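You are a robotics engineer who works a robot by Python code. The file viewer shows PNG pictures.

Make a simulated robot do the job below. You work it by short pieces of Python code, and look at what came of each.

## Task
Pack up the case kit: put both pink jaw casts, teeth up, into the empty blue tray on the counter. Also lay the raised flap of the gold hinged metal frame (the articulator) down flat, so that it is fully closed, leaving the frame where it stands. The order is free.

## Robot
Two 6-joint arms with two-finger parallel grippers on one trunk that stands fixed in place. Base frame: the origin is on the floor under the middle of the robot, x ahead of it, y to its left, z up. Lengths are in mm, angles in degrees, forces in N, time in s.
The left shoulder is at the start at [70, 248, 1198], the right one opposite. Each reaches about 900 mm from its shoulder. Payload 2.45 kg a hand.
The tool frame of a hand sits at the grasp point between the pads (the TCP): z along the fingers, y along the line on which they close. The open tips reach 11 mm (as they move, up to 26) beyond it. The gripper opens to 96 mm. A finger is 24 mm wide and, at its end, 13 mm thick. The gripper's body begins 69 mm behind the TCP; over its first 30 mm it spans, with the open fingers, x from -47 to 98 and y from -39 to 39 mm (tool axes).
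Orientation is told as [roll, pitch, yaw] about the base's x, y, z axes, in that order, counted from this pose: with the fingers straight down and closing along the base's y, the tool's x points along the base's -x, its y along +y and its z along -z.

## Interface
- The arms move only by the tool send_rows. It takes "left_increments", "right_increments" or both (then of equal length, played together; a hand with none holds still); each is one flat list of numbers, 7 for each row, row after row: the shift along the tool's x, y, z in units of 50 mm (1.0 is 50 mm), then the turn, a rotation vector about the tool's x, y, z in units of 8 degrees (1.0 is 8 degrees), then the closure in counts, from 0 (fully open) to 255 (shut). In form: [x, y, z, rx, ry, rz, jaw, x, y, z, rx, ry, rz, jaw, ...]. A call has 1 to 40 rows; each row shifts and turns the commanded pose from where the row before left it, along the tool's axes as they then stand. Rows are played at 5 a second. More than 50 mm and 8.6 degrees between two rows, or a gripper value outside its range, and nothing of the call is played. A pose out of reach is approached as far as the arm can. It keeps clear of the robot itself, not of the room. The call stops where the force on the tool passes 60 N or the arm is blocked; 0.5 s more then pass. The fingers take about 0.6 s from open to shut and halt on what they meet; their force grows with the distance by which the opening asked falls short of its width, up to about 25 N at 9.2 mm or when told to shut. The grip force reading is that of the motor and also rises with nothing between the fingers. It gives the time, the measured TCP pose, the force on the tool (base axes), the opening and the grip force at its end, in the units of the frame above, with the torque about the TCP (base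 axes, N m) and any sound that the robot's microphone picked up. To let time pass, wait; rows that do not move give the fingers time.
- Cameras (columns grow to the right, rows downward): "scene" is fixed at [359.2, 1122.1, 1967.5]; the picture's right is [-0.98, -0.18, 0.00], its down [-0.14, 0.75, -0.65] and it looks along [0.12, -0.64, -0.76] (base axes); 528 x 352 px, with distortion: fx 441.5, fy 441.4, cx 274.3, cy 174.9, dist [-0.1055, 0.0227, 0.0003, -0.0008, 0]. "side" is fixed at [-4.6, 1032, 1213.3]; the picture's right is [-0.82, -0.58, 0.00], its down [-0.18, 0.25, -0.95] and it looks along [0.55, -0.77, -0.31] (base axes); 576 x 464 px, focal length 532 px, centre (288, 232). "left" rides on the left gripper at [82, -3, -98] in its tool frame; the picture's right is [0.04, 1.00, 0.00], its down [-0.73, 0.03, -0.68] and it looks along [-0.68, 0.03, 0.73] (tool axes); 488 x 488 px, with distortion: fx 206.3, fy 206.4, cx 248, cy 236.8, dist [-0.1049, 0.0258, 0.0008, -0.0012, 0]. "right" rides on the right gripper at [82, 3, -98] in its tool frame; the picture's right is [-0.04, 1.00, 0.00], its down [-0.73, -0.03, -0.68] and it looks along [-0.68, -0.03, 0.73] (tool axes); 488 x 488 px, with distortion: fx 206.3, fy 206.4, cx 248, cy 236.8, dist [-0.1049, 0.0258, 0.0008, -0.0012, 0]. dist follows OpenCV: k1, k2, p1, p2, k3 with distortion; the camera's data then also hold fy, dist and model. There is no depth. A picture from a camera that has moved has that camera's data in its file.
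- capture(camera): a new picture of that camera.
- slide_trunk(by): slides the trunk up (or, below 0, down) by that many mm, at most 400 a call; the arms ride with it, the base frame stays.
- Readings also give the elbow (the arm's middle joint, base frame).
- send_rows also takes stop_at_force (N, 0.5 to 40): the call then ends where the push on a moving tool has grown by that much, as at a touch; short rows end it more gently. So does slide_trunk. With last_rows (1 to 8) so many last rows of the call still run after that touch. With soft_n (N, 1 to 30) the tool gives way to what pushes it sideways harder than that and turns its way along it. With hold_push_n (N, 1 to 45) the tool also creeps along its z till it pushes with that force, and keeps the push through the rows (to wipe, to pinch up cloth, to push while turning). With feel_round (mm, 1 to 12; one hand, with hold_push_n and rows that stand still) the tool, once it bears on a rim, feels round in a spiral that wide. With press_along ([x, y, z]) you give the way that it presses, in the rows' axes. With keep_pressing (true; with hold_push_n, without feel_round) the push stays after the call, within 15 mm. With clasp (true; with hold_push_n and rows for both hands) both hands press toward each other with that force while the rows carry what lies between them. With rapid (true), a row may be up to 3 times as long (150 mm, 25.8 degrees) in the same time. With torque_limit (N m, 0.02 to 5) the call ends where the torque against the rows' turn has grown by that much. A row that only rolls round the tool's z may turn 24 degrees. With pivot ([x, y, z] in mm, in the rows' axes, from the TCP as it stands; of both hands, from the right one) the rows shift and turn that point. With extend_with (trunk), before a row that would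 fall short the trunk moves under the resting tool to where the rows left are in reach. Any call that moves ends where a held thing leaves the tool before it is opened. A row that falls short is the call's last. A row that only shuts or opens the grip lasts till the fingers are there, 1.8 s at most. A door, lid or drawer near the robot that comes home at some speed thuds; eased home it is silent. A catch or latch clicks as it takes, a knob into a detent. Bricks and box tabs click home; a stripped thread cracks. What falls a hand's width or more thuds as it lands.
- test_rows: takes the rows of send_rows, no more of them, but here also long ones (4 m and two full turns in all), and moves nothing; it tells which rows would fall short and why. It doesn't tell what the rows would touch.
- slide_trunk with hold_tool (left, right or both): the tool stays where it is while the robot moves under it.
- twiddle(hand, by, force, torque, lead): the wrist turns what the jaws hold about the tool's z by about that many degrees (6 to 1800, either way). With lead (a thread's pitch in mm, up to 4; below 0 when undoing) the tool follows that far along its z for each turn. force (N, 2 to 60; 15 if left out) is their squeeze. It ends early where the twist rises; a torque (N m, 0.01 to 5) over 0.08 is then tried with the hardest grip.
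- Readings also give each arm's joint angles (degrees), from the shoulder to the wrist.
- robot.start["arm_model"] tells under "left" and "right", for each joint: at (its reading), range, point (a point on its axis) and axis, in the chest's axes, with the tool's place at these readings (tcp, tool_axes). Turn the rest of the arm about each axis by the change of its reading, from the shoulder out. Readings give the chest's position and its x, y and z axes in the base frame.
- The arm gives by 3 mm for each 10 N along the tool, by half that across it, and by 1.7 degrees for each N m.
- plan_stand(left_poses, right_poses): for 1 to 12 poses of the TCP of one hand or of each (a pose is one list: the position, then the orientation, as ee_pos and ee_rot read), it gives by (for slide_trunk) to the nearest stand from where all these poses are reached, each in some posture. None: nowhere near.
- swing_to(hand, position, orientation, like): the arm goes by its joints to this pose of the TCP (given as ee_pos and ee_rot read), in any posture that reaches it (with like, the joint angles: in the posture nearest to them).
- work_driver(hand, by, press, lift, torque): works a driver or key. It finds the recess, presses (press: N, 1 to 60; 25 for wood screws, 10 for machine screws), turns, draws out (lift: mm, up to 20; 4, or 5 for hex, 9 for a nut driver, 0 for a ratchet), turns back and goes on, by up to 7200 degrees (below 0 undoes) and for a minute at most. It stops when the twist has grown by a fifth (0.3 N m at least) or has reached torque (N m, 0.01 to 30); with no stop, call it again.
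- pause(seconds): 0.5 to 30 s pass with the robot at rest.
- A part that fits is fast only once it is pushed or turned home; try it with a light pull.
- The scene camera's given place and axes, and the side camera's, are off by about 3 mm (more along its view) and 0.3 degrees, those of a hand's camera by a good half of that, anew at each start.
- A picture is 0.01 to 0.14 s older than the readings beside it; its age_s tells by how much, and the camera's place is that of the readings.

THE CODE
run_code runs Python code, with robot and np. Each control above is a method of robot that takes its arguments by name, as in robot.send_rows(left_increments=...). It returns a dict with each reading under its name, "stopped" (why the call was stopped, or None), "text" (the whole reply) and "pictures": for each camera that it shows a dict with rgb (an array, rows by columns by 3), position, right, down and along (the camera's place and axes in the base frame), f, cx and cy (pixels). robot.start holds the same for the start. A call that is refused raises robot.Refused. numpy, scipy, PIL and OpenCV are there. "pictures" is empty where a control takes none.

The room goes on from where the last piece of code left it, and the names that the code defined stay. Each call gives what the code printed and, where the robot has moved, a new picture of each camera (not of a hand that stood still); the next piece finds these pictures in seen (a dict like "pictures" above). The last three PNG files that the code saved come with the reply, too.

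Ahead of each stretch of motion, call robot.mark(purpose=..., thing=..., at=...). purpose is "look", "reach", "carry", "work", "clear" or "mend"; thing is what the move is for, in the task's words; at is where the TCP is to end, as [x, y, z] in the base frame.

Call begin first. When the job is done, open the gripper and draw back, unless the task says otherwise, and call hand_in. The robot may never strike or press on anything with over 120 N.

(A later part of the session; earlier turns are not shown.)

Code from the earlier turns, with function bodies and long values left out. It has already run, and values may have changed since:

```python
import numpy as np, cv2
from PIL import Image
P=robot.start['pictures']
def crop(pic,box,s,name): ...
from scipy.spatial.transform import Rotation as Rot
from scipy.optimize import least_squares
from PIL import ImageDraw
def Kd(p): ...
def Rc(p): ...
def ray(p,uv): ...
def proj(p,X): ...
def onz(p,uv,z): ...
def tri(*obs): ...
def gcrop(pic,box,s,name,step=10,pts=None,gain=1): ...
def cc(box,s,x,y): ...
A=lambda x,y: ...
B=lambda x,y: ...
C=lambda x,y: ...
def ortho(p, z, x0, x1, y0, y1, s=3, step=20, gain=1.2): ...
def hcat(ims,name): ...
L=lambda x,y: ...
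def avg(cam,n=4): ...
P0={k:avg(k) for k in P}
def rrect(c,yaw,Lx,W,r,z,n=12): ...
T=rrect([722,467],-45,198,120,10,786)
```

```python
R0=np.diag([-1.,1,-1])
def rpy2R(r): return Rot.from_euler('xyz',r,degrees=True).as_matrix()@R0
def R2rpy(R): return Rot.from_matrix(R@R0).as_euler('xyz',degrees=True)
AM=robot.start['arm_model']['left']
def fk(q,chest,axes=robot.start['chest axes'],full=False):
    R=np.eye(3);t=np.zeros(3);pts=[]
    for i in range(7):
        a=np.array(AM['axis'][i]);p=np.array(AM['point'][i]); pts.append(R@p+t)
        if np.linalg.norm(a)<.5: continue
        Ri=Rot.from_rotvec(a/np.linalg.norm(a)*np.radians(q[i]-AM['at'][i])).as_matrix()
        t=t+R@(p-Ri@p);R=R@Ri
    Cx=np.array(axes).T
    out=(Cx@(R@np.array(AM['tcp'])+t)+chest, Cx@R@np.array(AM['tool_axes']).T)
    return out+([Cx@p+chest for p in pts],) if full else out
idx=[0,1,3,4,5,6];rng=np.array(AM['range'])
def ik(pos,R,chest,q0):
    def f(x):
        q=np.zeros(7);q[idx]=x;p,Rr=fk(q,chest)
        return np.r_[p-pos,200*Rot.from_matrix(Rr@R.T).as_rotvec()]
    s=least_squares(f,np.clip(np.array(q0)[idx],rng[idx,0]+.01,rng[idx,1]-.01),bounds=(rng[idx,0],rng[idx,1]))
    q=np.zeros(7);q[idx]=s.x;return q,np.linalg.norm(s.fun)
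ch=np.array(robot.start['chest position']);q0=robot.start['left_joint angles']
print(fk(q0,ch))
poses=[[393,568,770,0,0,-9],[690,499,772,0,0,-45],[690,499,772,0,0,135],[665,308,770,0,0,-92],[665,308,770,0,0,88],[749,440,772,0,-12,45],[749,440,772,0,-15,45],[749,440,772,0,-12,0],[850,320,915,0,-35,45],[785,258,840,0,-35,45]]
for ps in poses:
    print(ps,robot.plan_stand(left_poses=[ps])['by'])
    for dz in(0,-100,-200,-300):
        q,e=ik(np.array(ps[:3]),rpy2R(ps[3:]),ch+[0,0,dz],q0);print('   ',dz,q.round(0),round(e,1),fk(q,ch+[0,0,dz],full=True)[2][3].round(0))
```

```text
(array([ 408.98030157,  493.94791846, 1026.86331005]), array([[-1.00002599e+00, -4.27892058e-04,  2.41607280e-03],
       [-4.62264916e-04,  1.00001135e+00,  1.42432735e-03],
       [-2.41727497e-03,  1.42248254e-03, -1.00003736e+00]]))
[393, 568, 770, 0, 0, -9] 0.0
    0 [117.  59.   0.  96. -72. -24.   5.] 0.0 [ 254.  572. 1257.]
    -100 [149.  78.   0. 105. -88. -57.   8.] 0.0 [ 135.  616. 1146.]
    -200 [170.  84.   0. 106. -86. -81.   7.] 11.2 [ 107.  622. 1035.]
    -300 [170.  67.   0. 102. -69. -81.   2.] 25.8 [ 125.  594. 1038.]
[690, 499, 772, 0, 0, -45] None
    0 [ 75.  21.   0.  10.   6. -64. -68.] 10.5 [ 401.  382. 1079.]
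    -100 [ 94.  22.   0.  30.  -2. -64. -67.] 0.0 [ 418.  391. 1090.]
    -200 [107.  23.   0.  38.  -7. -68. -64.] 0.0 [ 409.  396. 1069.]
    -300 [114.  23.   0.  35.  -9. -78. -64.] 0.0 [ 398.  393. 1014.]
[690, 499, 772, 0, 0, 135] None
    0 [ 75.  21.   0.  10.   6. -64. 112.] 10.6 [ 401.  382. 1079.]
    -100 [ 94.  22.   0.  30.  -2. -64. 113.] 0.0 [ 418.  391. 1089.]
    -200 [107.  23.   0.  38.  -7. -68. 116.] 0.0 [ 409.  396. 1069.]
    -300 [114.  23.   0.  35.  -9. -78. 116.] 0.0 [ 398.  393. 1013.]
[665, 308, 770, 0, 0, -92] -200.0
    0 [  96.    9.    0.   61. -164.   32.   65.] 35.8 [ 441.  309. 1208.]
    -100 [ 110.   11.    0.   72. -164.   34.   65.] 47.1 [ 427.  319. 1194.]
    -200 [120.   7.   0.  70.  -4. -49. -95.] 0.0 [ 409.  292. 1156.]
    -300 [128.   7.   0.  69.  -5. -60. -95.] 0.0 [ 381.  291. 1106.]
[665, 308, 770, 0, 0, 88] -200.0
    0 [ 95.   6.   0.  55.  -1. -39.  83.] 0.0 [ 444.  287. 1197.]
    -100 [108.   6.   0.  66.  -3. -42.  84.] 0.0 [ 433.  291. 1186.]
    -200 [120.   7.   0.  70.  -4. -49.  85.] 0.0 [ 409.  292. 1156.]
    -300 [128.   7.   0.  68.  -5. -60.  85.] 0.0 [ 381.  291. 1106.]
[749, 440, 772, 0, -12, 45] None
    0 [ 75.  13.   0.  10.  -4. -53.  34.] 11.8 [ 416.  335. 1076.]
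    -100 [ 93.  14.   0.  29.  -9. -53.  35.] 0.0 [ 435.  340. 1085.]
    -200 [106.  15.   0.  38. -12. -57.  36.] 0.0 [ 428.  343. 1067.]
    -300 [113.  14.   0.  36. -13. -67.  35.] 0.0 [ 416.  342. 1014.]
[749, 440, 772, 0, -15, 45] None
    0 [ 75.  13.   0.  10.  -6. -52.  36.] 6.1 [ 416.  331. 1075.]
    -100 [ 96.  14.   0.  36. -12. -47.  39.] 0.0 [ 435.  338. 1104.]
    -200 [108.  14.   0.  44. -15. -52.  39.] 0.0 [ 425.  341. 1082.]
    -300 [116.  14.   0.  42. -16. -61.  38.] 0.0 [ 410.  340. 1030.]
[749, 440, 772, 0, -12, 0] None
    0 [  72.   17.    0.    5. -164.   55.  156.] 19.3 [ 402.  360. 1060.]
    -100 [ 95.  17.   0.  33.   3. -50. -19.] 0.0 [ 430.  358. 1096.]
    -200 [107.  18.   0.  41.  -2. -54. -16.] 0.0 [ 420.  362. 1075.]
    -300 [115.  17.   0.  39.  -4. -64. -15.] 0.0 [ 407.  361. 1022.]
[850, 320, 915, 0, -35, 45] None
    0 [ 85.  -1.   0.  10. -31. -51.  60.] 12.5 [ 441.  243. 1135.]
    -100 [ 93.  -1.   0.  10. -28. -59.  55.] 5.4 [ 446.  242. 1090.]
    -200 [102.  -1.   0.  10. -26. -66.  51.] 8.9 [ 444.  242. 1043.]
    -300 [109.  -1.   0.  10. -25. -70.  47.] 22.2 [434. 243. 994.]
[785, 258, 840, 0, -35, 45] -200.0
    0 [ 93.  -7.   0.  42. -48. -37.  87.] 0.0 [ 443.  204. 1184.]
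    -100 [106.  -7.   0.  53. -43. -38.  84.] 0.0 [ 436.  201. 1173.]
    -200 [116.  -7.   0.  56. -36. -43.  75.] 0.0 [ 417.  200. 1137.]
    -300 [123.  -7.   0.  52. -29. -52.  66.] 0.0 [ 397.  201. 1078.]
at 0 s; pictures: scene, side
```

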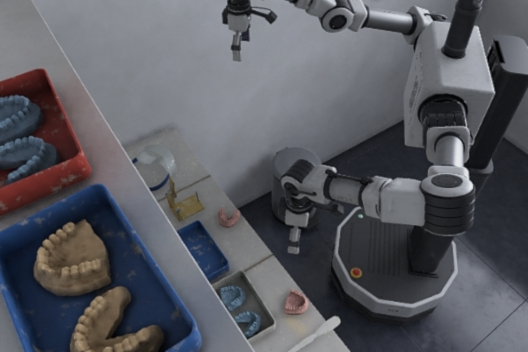

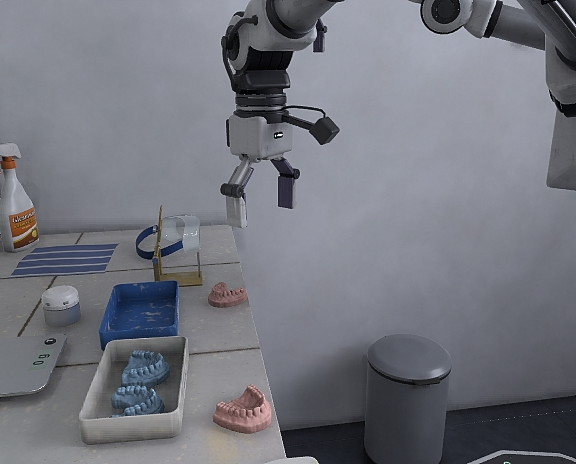

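```python
from scipy.spatial.transform import Slerp
last=robot.start
def cur(): return np.array(last['left_ee_pos'],float),rpy2R(last['left_ee_rot'])
def rows_from(poses,start=None):
    p,R=start if start is not None else cur(); out=[]
    for p2,R2,j in poses:
        out+=list(R.T@(np.array(p2)-p)/50)+list(np.degrees(Rot.from_matrix(R.T@R2).as_rotvec())/8)+[float(j)]
        p,R=np.array(p2,float),R2
    return [float(x) for x in out]
def test(ps):
    r=robot.test_rows(left_increments=rows_from([(np.array(p[:3],float),rpy2R(p[3:]),0) for p in ps])); return r['text']
for ps in poses+[[850,320,915,0,-45,45],[850,320,915,0,-45,20],[749,440,772,0,-20,45],[690,499,772,0,-15,0]]:
    print(ps,test([ps]))
```

```text
[393, 568, 770, 0, 0, -9] every row is in reach
[690, 499, 772, 0, 0, -45] left hand would fall short: row 1 (row 1: the arm is stretched; short by 13.0 mm and 1.0 degrees; the last pose is in reach with the trunk moved by -50.0 mm; with extend_with the robot looks for a place from which the rows are in reach)
[690, 499, 772, 0, 0, 135] left hand would fall short: row 1 (row 1: the arm is stretched; short by 13.0 mm and 4.0 degrees; the last pose is in reach with the trunk moved by -50.0 mm; with extend_with the robot looks for a place from which the rows are in reach)
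[665, 308, 770, 0, 0, -92] every row is in reach
[665, 308, 770, 0, 0, 88] every row is in reach
[749, 440, 772, 0, -12, 45] left hand would fall short: row 1 (row 1: the arm is stretched; short by 16.0 mm and 2.0 degrees; the last pose is in reach with the trunk moved by -50.0 mm; with extend_with the robot looks for a place from which the rows are in reach)
[749, 440, 772, 0, -15, 45] left hand would fall short: row 1 (row 1: the arm is stretched; short by 6.0 mm and 1.0 degrees; the last pose is in reach with the trunk moved by -50.0 mm; with extend_with the robot looks for a place from which the rows are in reach)
[749, 440, 772, 0, -12, 0] left hand would fall short: row 1 (row 1: the arm is stretched; short by 11.0 mm and 0.0 degrees; the last pose is in reach with the trunk moved by -50.0 mm; with extend_with the robot looks for a place from which the rows are in reach)
[850, 320, 915, 0, -35, 45] left hand would fall short: row 1 (row 1: the arm is stretched; short by 15.0 mm and 2.0 degrees; no clear posture reaches the last pose from here; it does with the tool turned by [3.0, -27.0, -12.0] degrees about the base axes; with extend_with the robot looks for a place from which the rows are in reach)
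[785, 258, 840, 0, -35, 45] every row is in reach
[850, 320, 915, 0, -45, 45] every row is in reach
[850, 320, 915, 0, -45, 20] every row is in reach
[749, 440, 772, 0, -20, 45] every row is in reach
[690, 499, 772, 0, -15, 0] every row is in reach
at 0 s; pictures: scene, side
```

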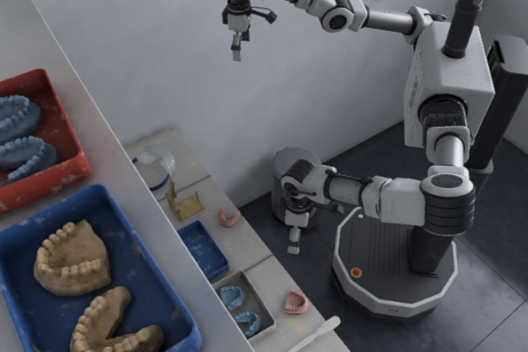

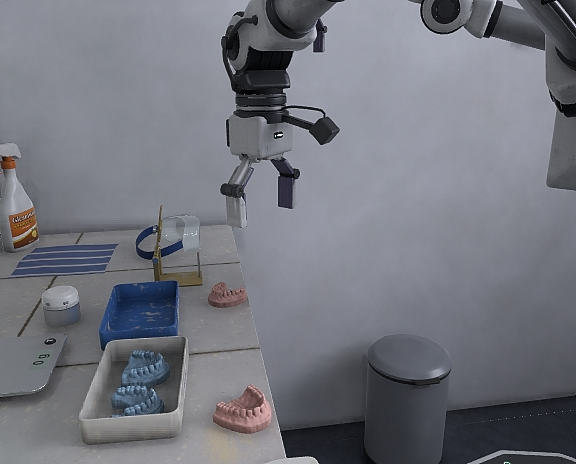

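```python
hcat([ortho(P0['left'],z,340,450,515,625,5,10) for z in (748,760,775)],'a.png')
hcat([ortho(P0['scene'],z,340,450,515,625,5,10) for z in (748,760)]+[ortho(P0['side'],748,340,450,515,625,5,10)],'b.png')
gcrop(P0['side'],(205,130,345,240),7,'c.png',gain=1.4)
```

```text
at 0 s; pictures: a.png, b.png, c.png
```

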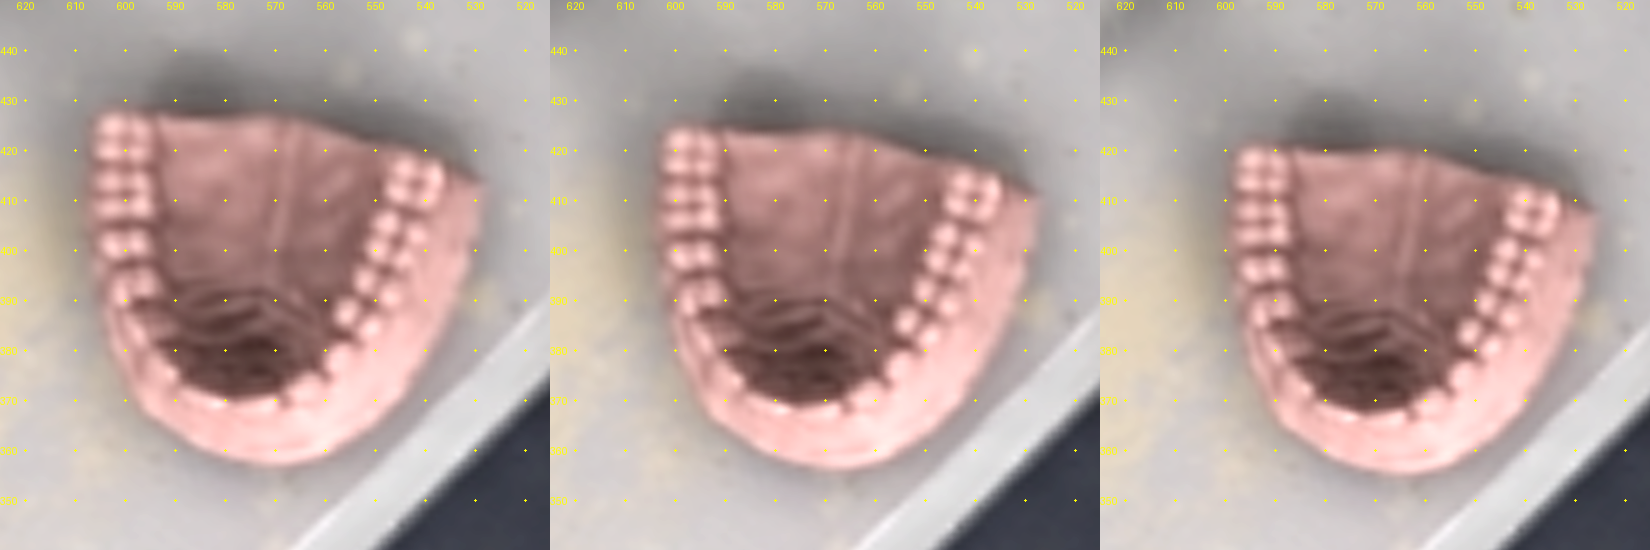

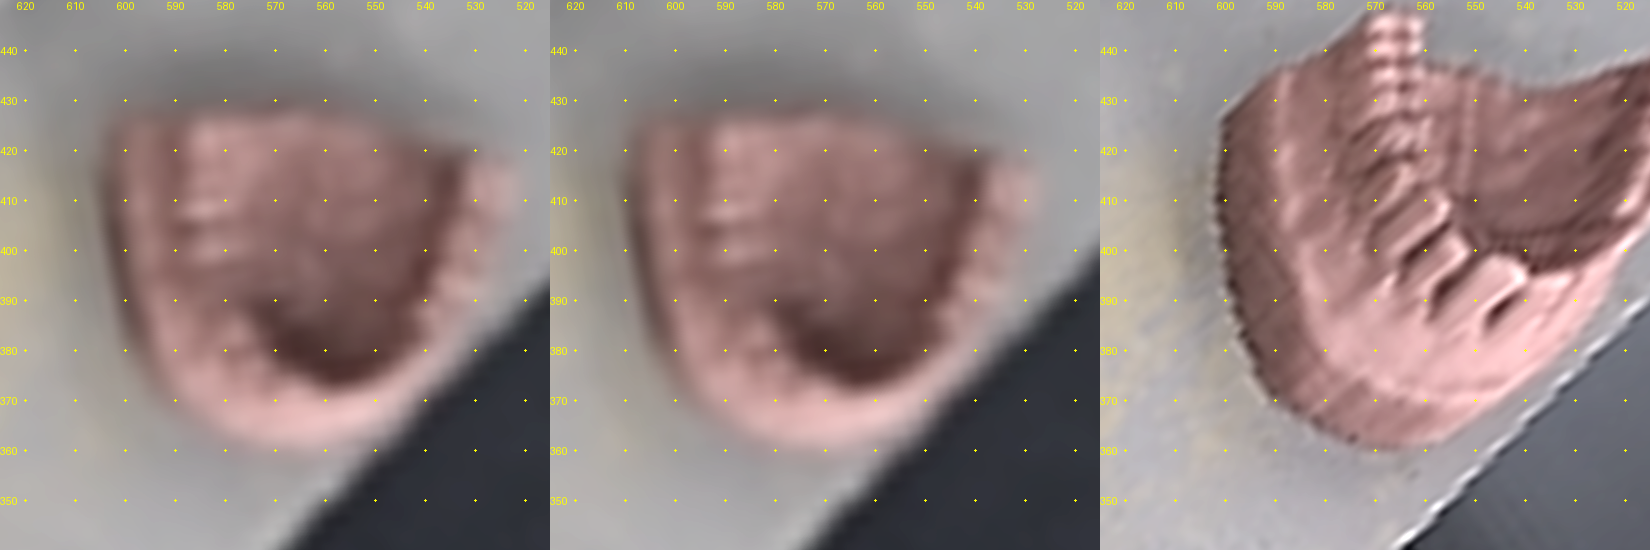

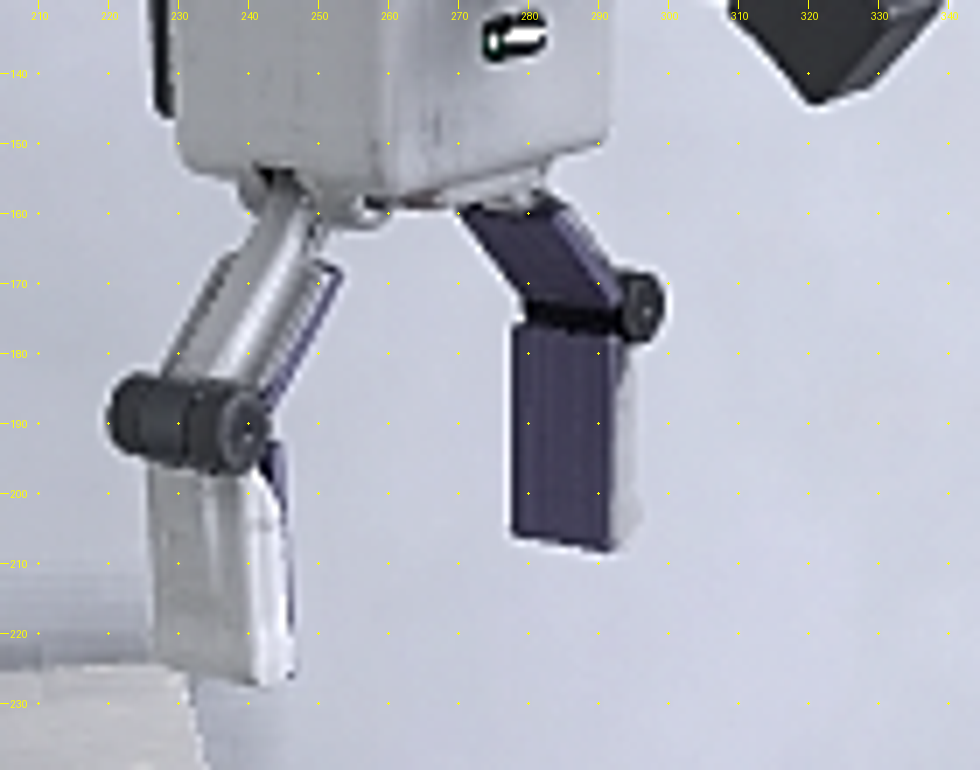

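```python
from scipy.interpolate import CubicSpline, PchipInterpolator
def path(way,R1,j0,j1,step=35,rstep=7,start=None,ease=True,rspan=(0,1),jspan=(0,1),n=None):
    p0,Ra=start if start is not None else cur()
    W=np.array([p0]+list(way),float); s=np.r_[0,np.cumsum(np.linalg.norm(np.diff(W,axis=0),axis=1))]
    sp=PchipInterpolator(s/s[-1],W); sl=Slerp([0,1],Rot.from_matrix([Ra,R1]))
    def make(n):
        t=np.linspace(0,1,n+1)
        if ease: t=.45*t+.55*(3*t**2-2*t**3)
        fr=np.clip((t-rspan[0])/(rspan[1]-rspan[0]),0,1); fj=np.clip((t-jspan[0])/(jspan[1]-jspan[0]),0,1)
        return sp(t),sl(fr),j0+(j1-j0)*fj
    for k in ([n] if n else range(1,41)):
        ps,Rs,js=make(k)
        if np.linalg.norm(np.diff(ps,axis=0),axis=1).max()<=step and np.degrees((Rs[:-1].inv()*Rs[1:]).magnitude()).max()<=rstep: break
    return [(ps[i],Rs[i].as_matrix(),js[i]) for i in range(1,len(ps))]
def go(poses,start=None,**kw):
    global last
    last=robot.send_rows(left_increments=rows_from(poses,start),**kw)
    print(len(poses),'rows',{k:last[k] for k in last if k in('stopped','time','chest position') or k.startswith('left') or 'sound' in k})
    return last
Rg=rpy2R([0,-12,-9]); G1=np.array([395.5,568,770.]); pre=G1-65*Rg[:,2]
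robot.mark(purpose='reach',thing='pink jaw cast (upper)',at=pre.tolist())
last=robot.slide_trunk(by=-110); print(last['text'])
Pa=avg('left')
r=go(path([pre],Rg,0,0))
Pb=avg('left'); Sb=avg('side')
```

```text
time: 1.9
left_ee_pos: [413.0, 496.5, 914.4]
left_ee_rot: [0.0, 0.1, 0.0]
left_ft_force: [0.3, -0.3, -0.7]
left_wrist_torque: [-0.01, 0.04, 0.03]
left_finger_gap: 95.9
left_grip_force: 0.1
left_joint angles: [167.7, 66.3, 0.0, 115.9, -73.9, -68.7, 25.5]
left_elbow: [129.8, 595.0, 1231.7]
right_ee_pos: [655.7, 27.2, 1126.1]
right_ee_rot: [-0.1, 0.1, 0.1]
right_ft_force: [0.3, 0.3, 0.1]
right_wrist_torque: [-0.05, -0.02, -0.03]
right_finger_gap: 96.0
right_grip_force: 0.0
right_joint angles: [114.4, -23.3, 0.0, 2.9, 10.0, -109.4, 24.7]
right_elbow: [396.5, -100.2, 1202.4]
trunk travel left (down, up): [-573.0, 267.0]
chest position: [3.8, 1.9, 1088.3]
chest axes: [[1.0, 0.0, -0.0035], [0.0, 1.0, -0.0024], [0.0035, 0.0024, 1.0]]
4 rows {'stopped': None, 'time': 2.6, 'left_ee_pos': [411.5, 504.0, 903.6], 'left_ee_rot': [0.0, -1.2, -1.0], 'left_ft_force': [0.2, -0.7, 0.7], 'left_wrist_torque': [0.0, -0.03, -0.02], 'left_finger_gap': 95.9, 'left_grip_force': 0.1, 'left_joint angles': [170.5, 72.6, 0.0, 116.3, -79.4, -72.5, 25.4], 'left_elbow': [118.8, 607.8, 1193.2], 'left hand out of reach, approached as far as the arm can': 'row 1 (row 1: joint 1 at its end (1 is at the shoulder); short by 9.0 mm and 1.0 degrees)', "left joints allow a turn about the tool's z of": [190.0, -140.0], 'chest position': [3.9, 2.3, 1088.2]}
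at 3 s; pictures: scene, right, left, side
```

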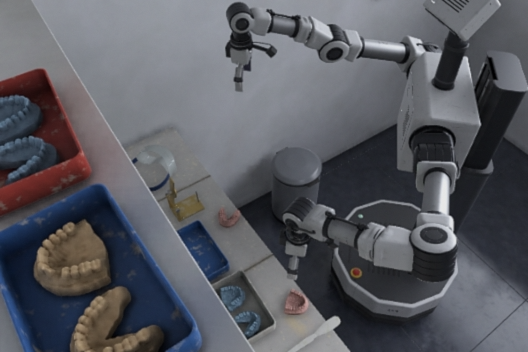

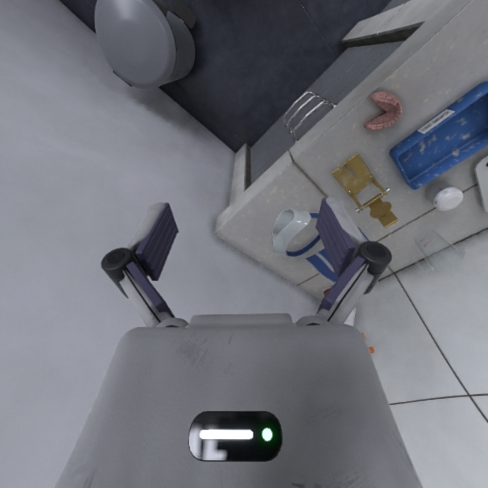

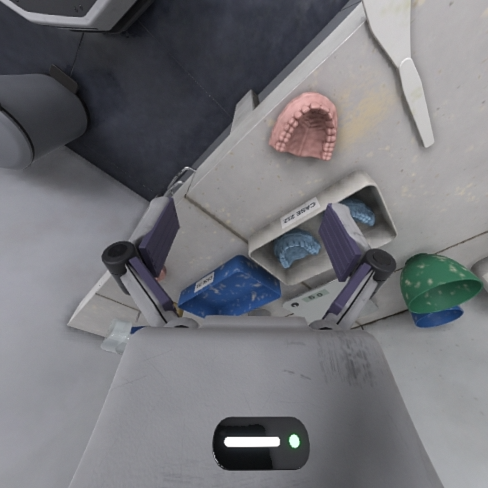

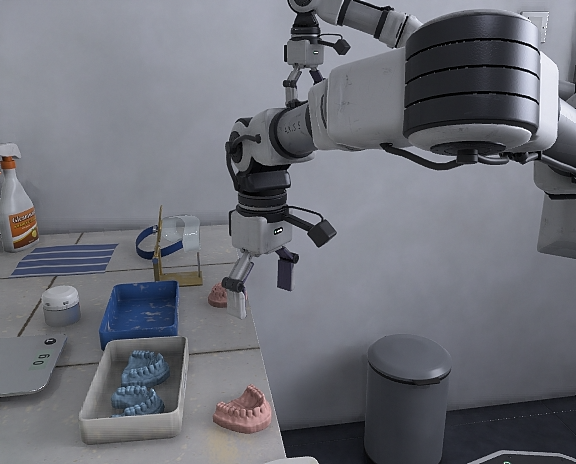

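```python
def jpath(poses,verbose=True):
    ch=np.array(last['chest position']);q=last['left_joint angles']; off=fk(q,ch)[0]-cur()[0]; out=[]
    for p,R,j in poses:
        q,e=ik(p+off,R,ch,q); out.append(q)
        if verbose: print(np.round(p),R2rpy(R).round(0),q.round(0),round(e,1))
    return np.array(out)
for z in (850,830,810,790,770):
    for pit in (0,-6,-12):
        jpath([(np.array([395,568,z]),rpy2R([0,pit,-9]),0)])
for y,z in ((510,880),(520,860),(540,840),(555,830)):
    jpath([(np.array([408,y,z]),rpy2R([0,-3,-4]),0)])
hcat([ortho(Pb,z,340,450,515,625,5,10) for z in (748,760,775)],'a.png')
```

```text
[395 568 850] [ 0.  0. -9.] [170.  85.   0. 107. -88. -81.   8.] 11.7
[395 568 850] [-0. -6. -9.] [170.  85.   0. 107. -89. -78.   8.] 26.6
[395 568 850] [  0. -12.  -9.] [170.  86.   0. 107. -90. -76.   9.] 41.5
[395 568 830] [ 0.  0. -9.] [170.  88.   0. 107. -91. -82.   8.] 9.2
[395 568 830] [-0. -6. -9.] [170.  89.   0. 107. -92. -79.   8.] 24.1
[395 568 830] [  0. -12.  -9.] [170.  89.   0. 107. -93. -76.   9.] 39.0
[395 568 810] [ 0.  0. -9.] [168.  90.   0. 107. -93. -80.   8.] 6.6
[395 568 810] [-0. -6. -9.] [168.  90.   0. 107. -94. -77.   8.] 21.5
[395 568 810] [  0. -12.  -9.] [167.  90.   0. 107. -95. -73.   9.] 36.3
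[395 568 790] [ 0.  0. -9.] [165.  90.   0. 106. -94. -76.   8.] 3.4
[395 568 790] [-0. -6. -9.] [164.  90.   0. 107. -95. -73.   8.] 18.1
[395 568 790] [  0. -12.  -9.] [163.  90.   0. 107. -96. -69.   9.] 32.7
[395 568 770] [ 0.  0. -9.] [157.  86.   0. 106. -93. -67.   8.] 0.0
[395 568 770] [-0. -6. -9.] [161.  90.   0. 106. -96. -68.   9.] 13.9
[395 568 770] [  0. -12.  -9.] [160.  90.   0. 107. -97. -64.   9.] 28.2
[408 510 880] [-0. -3. -4.] [170.  77.   0. 116. -84. -73.  23.] 3.8
[408 520 860] [-0. -3. -4.] [170.  82.   0. 115. -88. -75.  22.] 3.0
[408 540 840] [-0. -3. -4.] [170.  86.   0. 112. -91. -77.  18.] 4.5
[408 555 830] [-0. -3. -4.] [170.  88.   0. 109. -92. -78.  15.] 5.9
at 3 s; pictures: a.png
```

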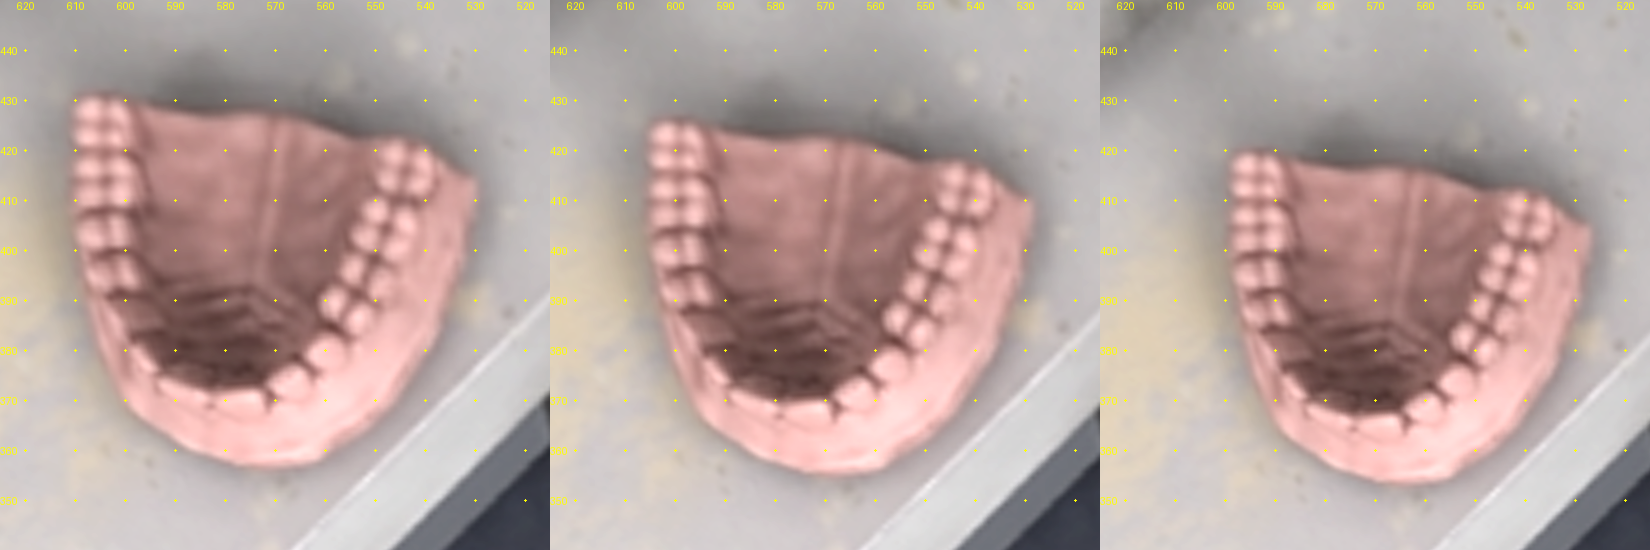

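```python
TC=np.array([721.,466.5]); U=np.array([1,-1])/2**.5; V=np.array([1,1])/2**.5
for pit in (4,6,8):
    print('pit',pit)
    for z in (840,800,770): jpath([(np.array([399,567.5,z]),rpy2R([0,pit,-9]),0)])
    for z in (850,772): jpath([(np.r_[TC-36*U,z],rpy2R([0,pit,-45]),0)])
for pit in (-12,-15,-18):
    print('pit',pit)
    for z in (840,770): jpath([(np.array([665,305,z]),rpy2R([0,pit,-60]),0),(np.array([665,305,z]),rpy2R([0,pit,-92]),0)])
    for z in (850,772): jpath([(np.r_[TC+42*U,z],rpy2R([0,pit,-45]),0)])
Rg=rpy2R([0,6,-9]); pre=np.array([405,566.7,822.])
pp=path([pre],Rg,0,0); jpath(pp); print(robot.test_rows(left_increments=rows_from(pp))['text'])
print(test([[405,566.7,822,0,6,-9],[400,567.5,770,0,6,-9],[405,566.7,850,0,6,-9],list(np.r_[TC-36*U,850,0,6,-45]),list(np.r_[TC-36*U,772,0,6,-45]),[665,305,840,0,-15,-92],[665,305,770,0,-15,-92],list(np.r_[TC+42*U,850,0,-15,-45]),list(np.r_[TC+42*U,772,0,-15,-45])]))
```

```text
pit 4
[399. 568. 840.] [-0.  4. -9.] [165.  81.   0. 106. -85. -77.   7.] 0.0
[399. 568. 800.] [-0.  4. -9.] [154.  76.   0. 105. -83. -65.   7.] 0.0
[399. 568. 770.] [-0.  4. -9.] [145.  71.   0. 104. -81. -56.   7.] 0.0
[696. 492. 850.] [ -0.   4. -45.] [104.  21.   0.  35.  -9. -70. -62.] 0.0
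[696. 492. 772.] [ -0.   4. -45.] [ 170.  102.    0.  108. -111.  -48.  -25.] 232.7
pit 6
[399. 568. 840.] [ 0.  6. -9.] [160.  76.   0. 105. -81. -73.   7.] 0.0
[399. 568. 800.] [ 0.  6. -9.] [150.  72.   0. 104. -79. -63.   6.] 0.0
[399. 568. 770.] [ 0.  6. -9.] [142.  68.   0. 103. -77. -55.   6.] 0.0
[696. 492. 850.] [  0.   6. -45.] [103.  20.   0.  33. -10. -72. -61.] 0.0
[696. 492. 772.] [  0.   6. -45.] [ 92.  20.   0.  24.  -7. -70. -62.] 0.0
pit 8
[399. 568. 840.] [ 0.  8. -9.] [156.  71.   0. 104. -77. -71.   6.] 0.0
[399. 568. 800.] [ 0.  8. -9.] [147.  68.   0. 103. -76. -61.   5.] 0.0
[399. 568. 770.] [ 0.  8. -9.] [140.  65.   0. 101. -74. -54.   5.] 0.0
[696. 492. 850.] [ -0.   8. -45.] [102.  20.   0.  30. -11. -75. -61.] 0.0
[696. 492. 772.] [ -0.   8. -45.] [ 89.  19.   0.  19.  -7. -74. -62.] 0.0
pit -12
[665 305 840] [  0. -12. -60.] [ 121.   13.    0.   78. -164.   37.   96.] 18.0
[665 305 840] [  0. -12. -92.] [ 117.   13.    0.   70. -164.   49.   66.] 22.7
[665 305 770] [  0. -12. -60.] [ 112.   11.    0.   74. -164.   34.   96.] 7.1
[665 305 770] [  0. -12. -92.] [ 109.   12.    0.   67. -164.   45.   65.] 12.6
[751. 437. 850.] [ -0. -12. -45.] [100.  19.   0.  27.   8. -68. -67.] 0.0
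[751. 437. 772.] [ -0. -12. -45.] [ 170.  110.    0.  109. -112.  -38.  -24.] 260.6
pit -15
[665 305 840] [  0. -15. -60.] [ 121.   13.    0.   78. -164.   37.   96.] 8.0
[665 305 840] [  0. -15. -92.] [ 117.   13.    0.   69. -164.   51.   66.] 13.6
[665 305 770] [  0. -15. -60.] [ 112.   12.    0.   75. -162.   34.   94.] 0.0
[665 305 770] [  0. -15. -92.] [ 109.   12.    0.   65. -164.   48.   65.] 3.5
[751. 437. 850.] [  0. -15. -45.] [  88.   20.    0.    2. -164.   81.  113.] 8.3
[751. 437. 772.] [  0. -15. -45.] [ 170.  110.    0.  109. -111.  -37.  -25.] 256.1
pit -18
[665 305 840] [  0. -18. -60.] [ 121.   14.    0.   79. -163.   37.   95.] 0.0
[665 305 840] [  0. -18. -92.] [ 116.   13.    0.   67. -164.   53.   66.] 4.5
[665 305 770] [  0. -18. -60.] [ 113.   13.    0.   75. -157.   33.   89.] 0.0
[665 305 770] [  0. -18. -92.] [ 108.   13.    0.   64. -162.   50.   64.] 0.0
[751. 437. 850.] [  0. -18. -45.] [ 101.   21.    0.   31. -164.   63.  107.] 7.4
[751. 437. 772.] [  0. -18. -45.] [ 170.  111.    0.  109. -110.  -35.  -26.] 251.8
[410. 516. 887.] [ 0.  0. -3.] [168.  73.   0. 114. -80. -72.  21.] 0.0
[408. 535. 863.] [ 0.  2. -5.] [163.  74.   0. 110. -80. -71.  16.] 0.0
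[406. 554. 838.] [ 0.  5. -7.] [157.  72.   0. 107. -79. -68.  10.] 0.0
[405. 567. 822.] [ 0.  6. -9.] [153.  71.   0. 104. -78. -65.   6.] 0.0
every row is in reach
every row is in reach
at 3 s; pictures: scene, side
```

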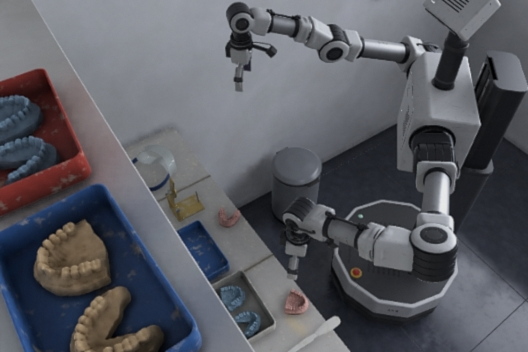

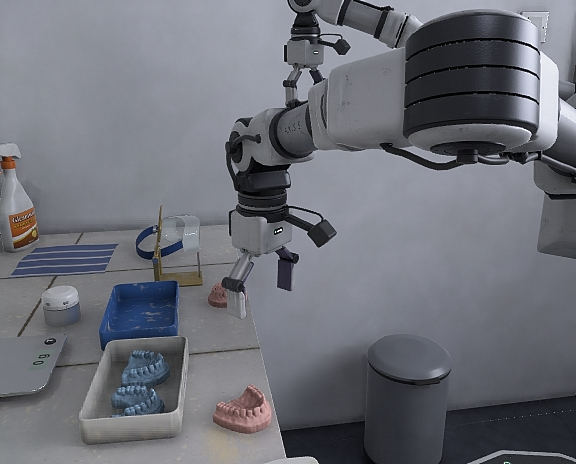

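```python
_go=go
def go(poses,start=None,**kw):
    t=robot.test_rows(left_increments=rows_from(poses,start))['text']
    if 'every row is in reach' not in t: raise RuntimeError(t)
    return _go(poses,start,**kw)
Rg=rpy2R([0,5,-9]); pre=np.array([404,567,812.])
robot.mark(purpose='reach',thing='pink jaw cast (upper)',at=pre.tolist())
r=go(path([pre],Rg,0,0))
Pc=avg('left'); Sc=avg('side')
hcat([ortho(Pc,z,340,450,515,625,5,10) for z in (748,760,775)],'a.png')
```

```text
4 rows {'stopped': None, 'time': 4.7, 'left_ee_pos': [403.8, 568.0, 814.4], 'left_ee_rot': [0.2, 4.8, -9.2], 'left_ft_force': [0.3, 0.5, 0.2], 'left_wrist_torque': [0.01, 0.04, -0.01], 'left_finger_gap': 95.9, 'left_grip_force': 0.1, 'left_joint angles': [153.8, 73.2, 0.0, 104.7, -80.7, -65.2, 6.9], 'left_elbow': [149.0, 604.9, 1172.2], "left joints allow a turn about the tool's z of": [170.0, -160.0], 'chest position': [3.8, 2.3, 1088.2]}
at 5 s; pictures: scene, left, side, a.png
```

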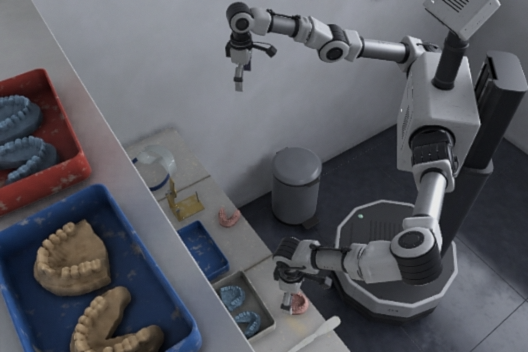

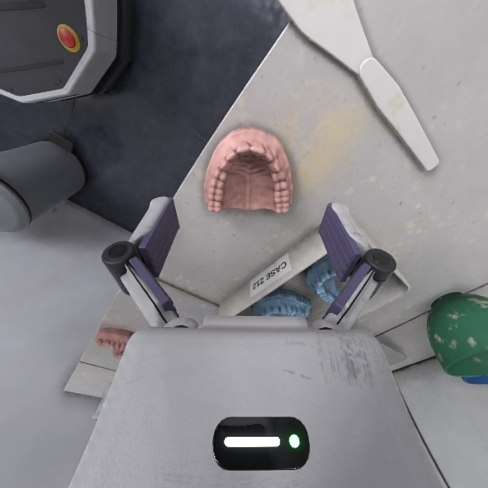

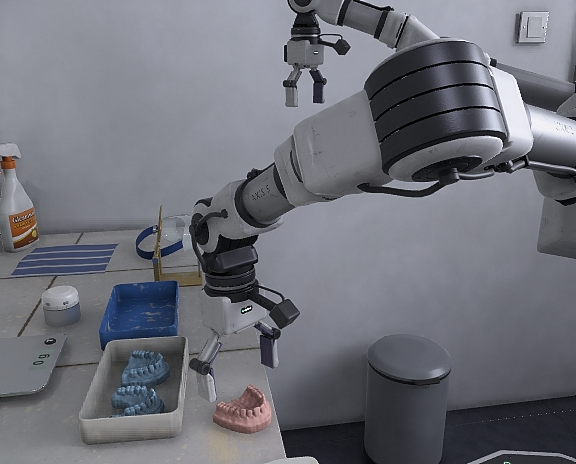

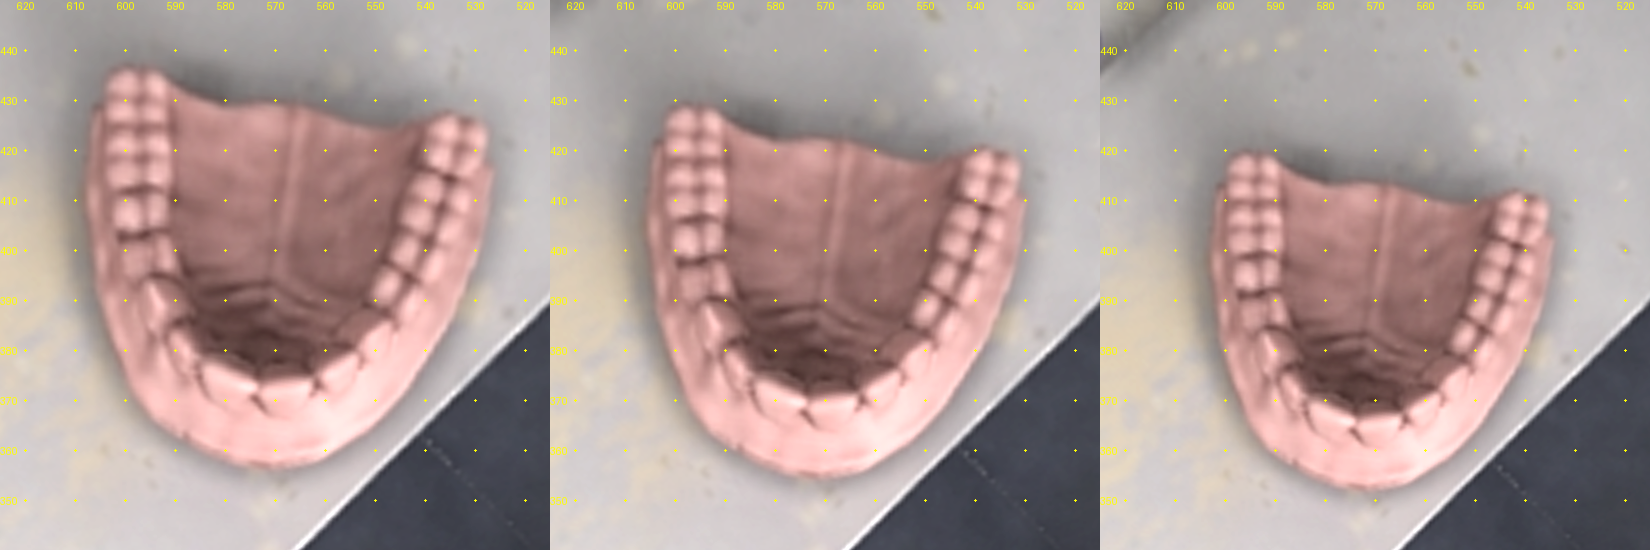

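```python
def samp(p,z,x0,x1,y0,y1,s=1):
    Xg,Yg=np.meshgrid(np.arange(x0,x1,1/s),np.arange(y0,y1,1/s),indexing='ij')
    uv=proj(p,np.c_[Xg.ravel(),Yg.ravel(),np.full(Xg.size,z)]).reshape(*Xg.shape,2).astype(np.float32)
    a=cv2.remap(p['rgb'],uv[...,0],uv[...,1],cv2.INTER_CUBIC).astype(np.float32)
    return cv2.GaussianBlur(a,(0,0),1*s)-cv2.GaussianBlur(a,(0,0),6*s)
def sweep(p,q,box,zs=np.arange(738,762,.5)):
    sc=[]
    for z in zs:
        a=samp(p,z,*box).ravel();b=samp(q,z,*box).ravel();sc.append(a@b/np.linalg.norm(a)/np.linalg.norm(b))
    return zs[np.argmax(sc)],round(float(max(sc)),2)
for box in ((360,430,615,660),(440,490,480,550),(470,540,440,480)):
    print(box,sweep(P0['left'],Pc,box),sweep(Pb,Pc,box),sweep(P0['left'],Pa,box),sweep(P0['side'],Pc,box))
p,R=cur()
tips=np.array([p+R@np.array([x,y,z]) for x in(-12,12) for y in(-48,48) for z in (11,-30)])
gcrop(Pc,(120,110,380,300),4,'a.png',20,pts=tips)
gcrop(Sc,(180,320,300,440),8,'b.png',pts=tips,gain=1.3)
```

```text
(360, 430, 615, 660) (np.float64(745.0), 0.87) (np.float64(749.5), 0.92) (np.float64(745.0), 0.97) (np.float64(754.5), 0.27)
(440, 490, 480, 550) (np.float64(744.0), 0.23) (np.float64(747.5), 0.28) (np.float64(742.5), 0.92) (np.float64(754.0), 0.26)
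(470, 540, 440, 480) (np.float64(747.0), 0.52) (np.float64(749.0), 0.55) (np.float64(745.5), 0.99) (np.float64(757.0), 0.43)
at 5 s; pictures: a.png, b.png
```

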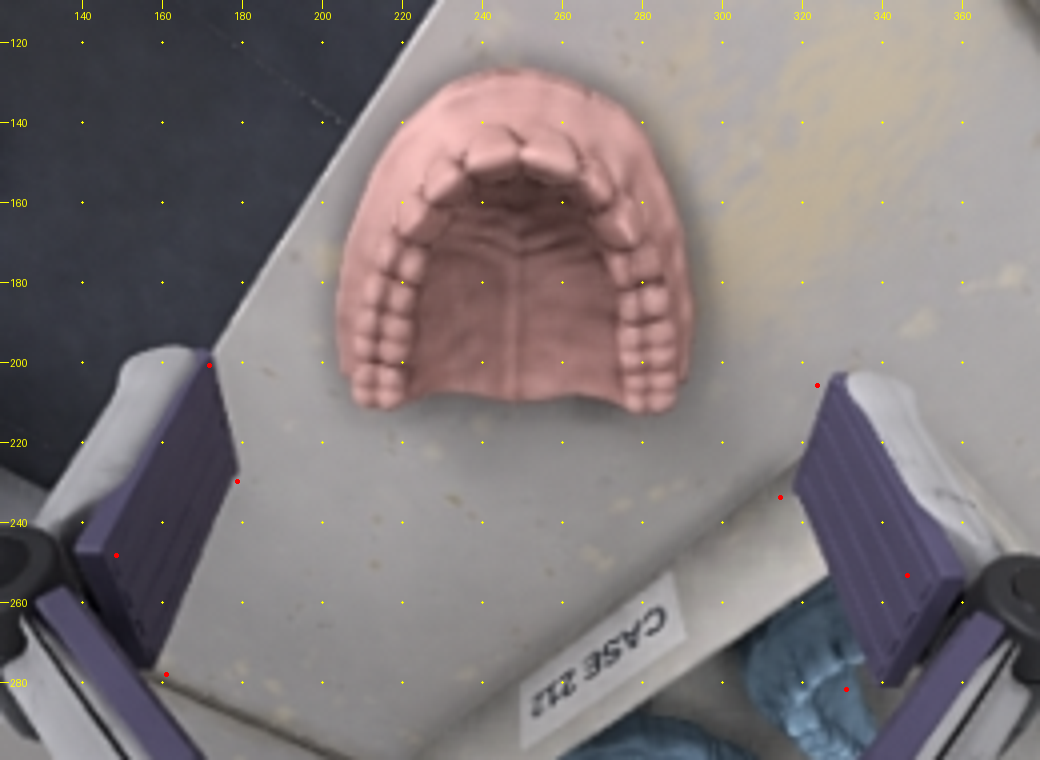

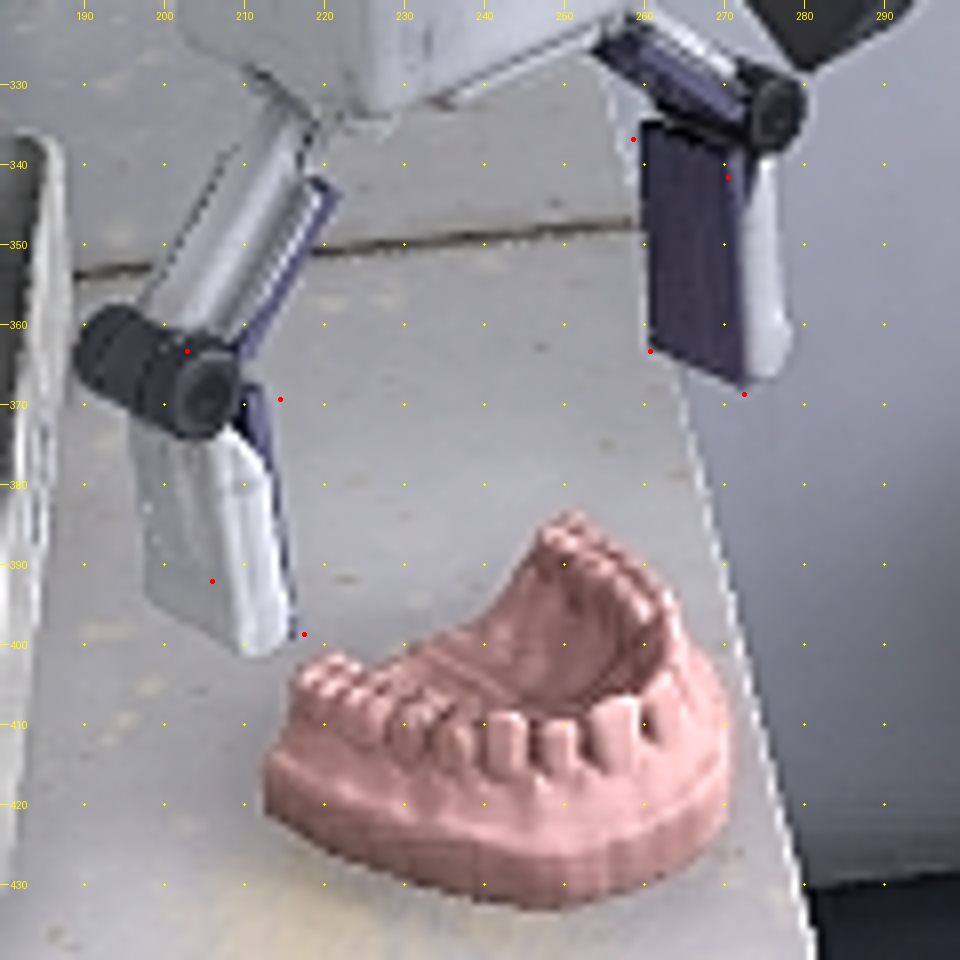

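```python
Tc=cur()
def adj(p,d):
    q=dict(p);R=Rc(p);q['position']=np.array(p['position'])+R.T@d[:3]
    R2=Rot.from_rotvec(np.radians(d[3:])).as_matrix()@R;q['right'],q['down'],q['along']=R2;return q
cams=['left','side','scene','right']
def o_(p,z,x,y): return tuple(proj(p,[x,y,z])[0])
def oo(p,z,px,py,off=0): return o_(p,z,450-py/5,625-(px-off)/5)
feat={
 'molL':[('left',P0['left'],oo(P0['left'],775,1262,175,1100)),('left',Pb,oo(Pb,775,1258,180,1100)),('left',Pc,oo(Pc,775,1254,181,1100)),('side',Sc,(220.8,403.7))],
 'molR':[('left',P0['left'],oo(P0['left'],775,1532,213,1100)),('left',Pb,oo(Pb,775,1526,218,1100)),('left',Pc,oo(Pc,775,1522,220,1100)),('side',Sc,(250.6,386))],
 'incgap':[('left',P0['left'],oo(P0['left'],775,1366,420,1100)),('left',Pb,oo(Pb,775,1354,429,1100)),('left',Pc,oo(Pc,775,1356,432,1100))],
 'baseL':[('left',Pc,(291.3,204.5)),('side',Sc,(213,414.3))],
 'grout1':[('left',)+L(214,409),('side',)+A(718,673),('scene',)+B(717,573)],
 'grout2':[('side',)+A(638,329),('scene',)+B(400,177),('right',)+C(0,443)],
 'pin':[('side',P['side'],(197.5,252)),('scene',)+B(331,259),('right',P['right'],(337,156))],
 'knob':[('side',P['side'],(154.5,260.2)),('scene',)+B(238,352),('right',P['right'],(367.3,168.5)),('left',P['left'],(188.2,288.5))],
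}
known=[]
for loc,uv in (((12,-48,11),(172.5,197.3)),((-12,-48,11),(179,227)),((12,48,11),(327.3,202.8)),((-12,48,11),(317.7,231.5))):
    known.append(('left',Pc,uv,loc))
known+=[('side',Sc,(272.5,367.3),(12,-48,11)),('side',Sc,(260.7,362.2),(-12,-48,11)),('side',Sc,(216.5,399.2),(12,48,11))]
names=list(feat);X0=np.array([tri(*[(p,uv) for c,p,uv in feat[n]])[0] for n in names])
sig={'left':(1.7,.17),'right':(1.7,.17),'side':(3,.3),'scene':(3,.3)}
def res(x):
    D={c:x[6*i:6*i+6] for i,c in enumerate(cams)};X=x[24:].reshape(-1,3);r=[]
    for c in cams: r+=list(D[c][:3]/sig[c][0])+list(D[c][3:]/sig[c][1])
    for n,Xi in zip(names,X):
        for c,p,uv in feat[n]: r+=list((proj(adj(p,D[c]),Xi)[0]-uv)/.5)
    for c,p,uv,loc in known: r+=list((proj(adj(p,D[c]),Tc[0]+Tc[1]@np.array(loc))[0]-uv)/.8)
    return np.array(r)
s=least_squares(res,np.r_[np.zeros(24),X0.ravel()],diff_step=None,x_scale=1.)
D={c:s.x[6*i:6*i+6] for i,c in enumerate(cams)}
print(s.cost,{c:D[c].round(2) for c in cams});print(dict(zip(names,s.x[24:].reshape(-1,3).round(1).tolist())))
aL=lambda p:adj(p,D['left']); aS=lambda p:adj(p,D['side']); aC=lambda p:adj(p,D['scene']); aR=lambda p:adj(p,D['right'])
for box in ((360,430,615,660),(470,540,440,480)):
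    print(box,sweep(aL(P0['left']),aL(Pc),box),sweep(aL(Pb),aL(Pc),box),sweep(aL(P0['left']),aL(Pa),box),sweep(aS(P0['side']),aL(Pb),box),sweep(aC(P0['scene']),aL(Pb),box))
```

```text
27.63208435814791 {'left': array([-1.9 ,  2.37,  2.23, -0.26, -0.29, -0.  ]), 'side': array([ 0.76,  0.19,  2.6 ,  0.13,  0.02, -0.03]), 'scene': array([-0.04, -0.04,  1.1 ,  0.04, -0.06,  0.08]), 'right': array([-0.63,  0.96, -0.58,  0.03,  0.09, -0.12])}
{'molL': [416.3, 592.9, 774.1], 'molR': [408.9, 539.0, 773.9], 'incgap': [366.1, 572.4, 775.5], 'baseL': [422.3, 602.7, 761.1], 'grout1': [492.4, 414.4, 746.2], 'grout2': [777.6, 136.0, 748.8], 'pin': [785.1, 257.9, 806.3], 'knob': [819.0, 349.5, 809.9]}
(360, 430, 615, 660) (np.float64(749.5), 0.86) (np.float64(753.0), 0.92) (np.float64(744.5), 0.97) (np.float64(753.5), 0.62) (np.float64(748.0), 0.86)
(470, 540, 440, 480) (np.float64(746.5), 0.51) (np.float64(748.0), 0.53) (np.float64(748.0), 0.99) (np.float64(747.5), 0.97) (np.float64(746.0), 0.98)
at 5 s; pictures: none, as the robot has not moved
```

```python
Rg=rpy2R([0,5,-8.4]); G1=np.array([402.5,567.6,771.])
robot.mark(purpose='reach',thing='pink jaw cast (upper)',at=G1.tolist())
r=go(path([G1],Rg,0,0,step=16)+[(G1,Rg,25),(G1,Rg,55),(G1,Rg,110),(G1,Rg,110)])
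Pd=avg('left'); Sd=avg('side'); Td=cur()
gcrop(Pd,(120,110,380,300),4,'a.png',20)
gcrop(Sd,(180,330,300,450),8,'b.png',gain=1.3)
```

```text
8 rows {'stopped': None, 'time': 7.3, 'left_ee_pos': [401.5, 567.4, 770.5], 'left_ee_rot': [-0.1, 5.2, -8.3], 'left_ft_force': [-0.6, -0.1, 2.2], 'left_mean force': [-0.37, -0.13, 0.89], 'left_wrist_torque': [-0.01, -0.06, 0.03], 'left_finger_gap': 75.1, 'left_grip_force': 23.7, 'left_joint angles': [142.5, 68.4, 0.0, 102.7, -77.7, -53.8, 7.0], 'left_elbow': [178.1, 596.2, 1178.6], "left joints allow a turn about the tool's z of": [170.0, -160.0], 'chest position': [4.1, 1.9, 1088.2]}
at 7 s; pictures: scene, left, side, a.png, b.png
```

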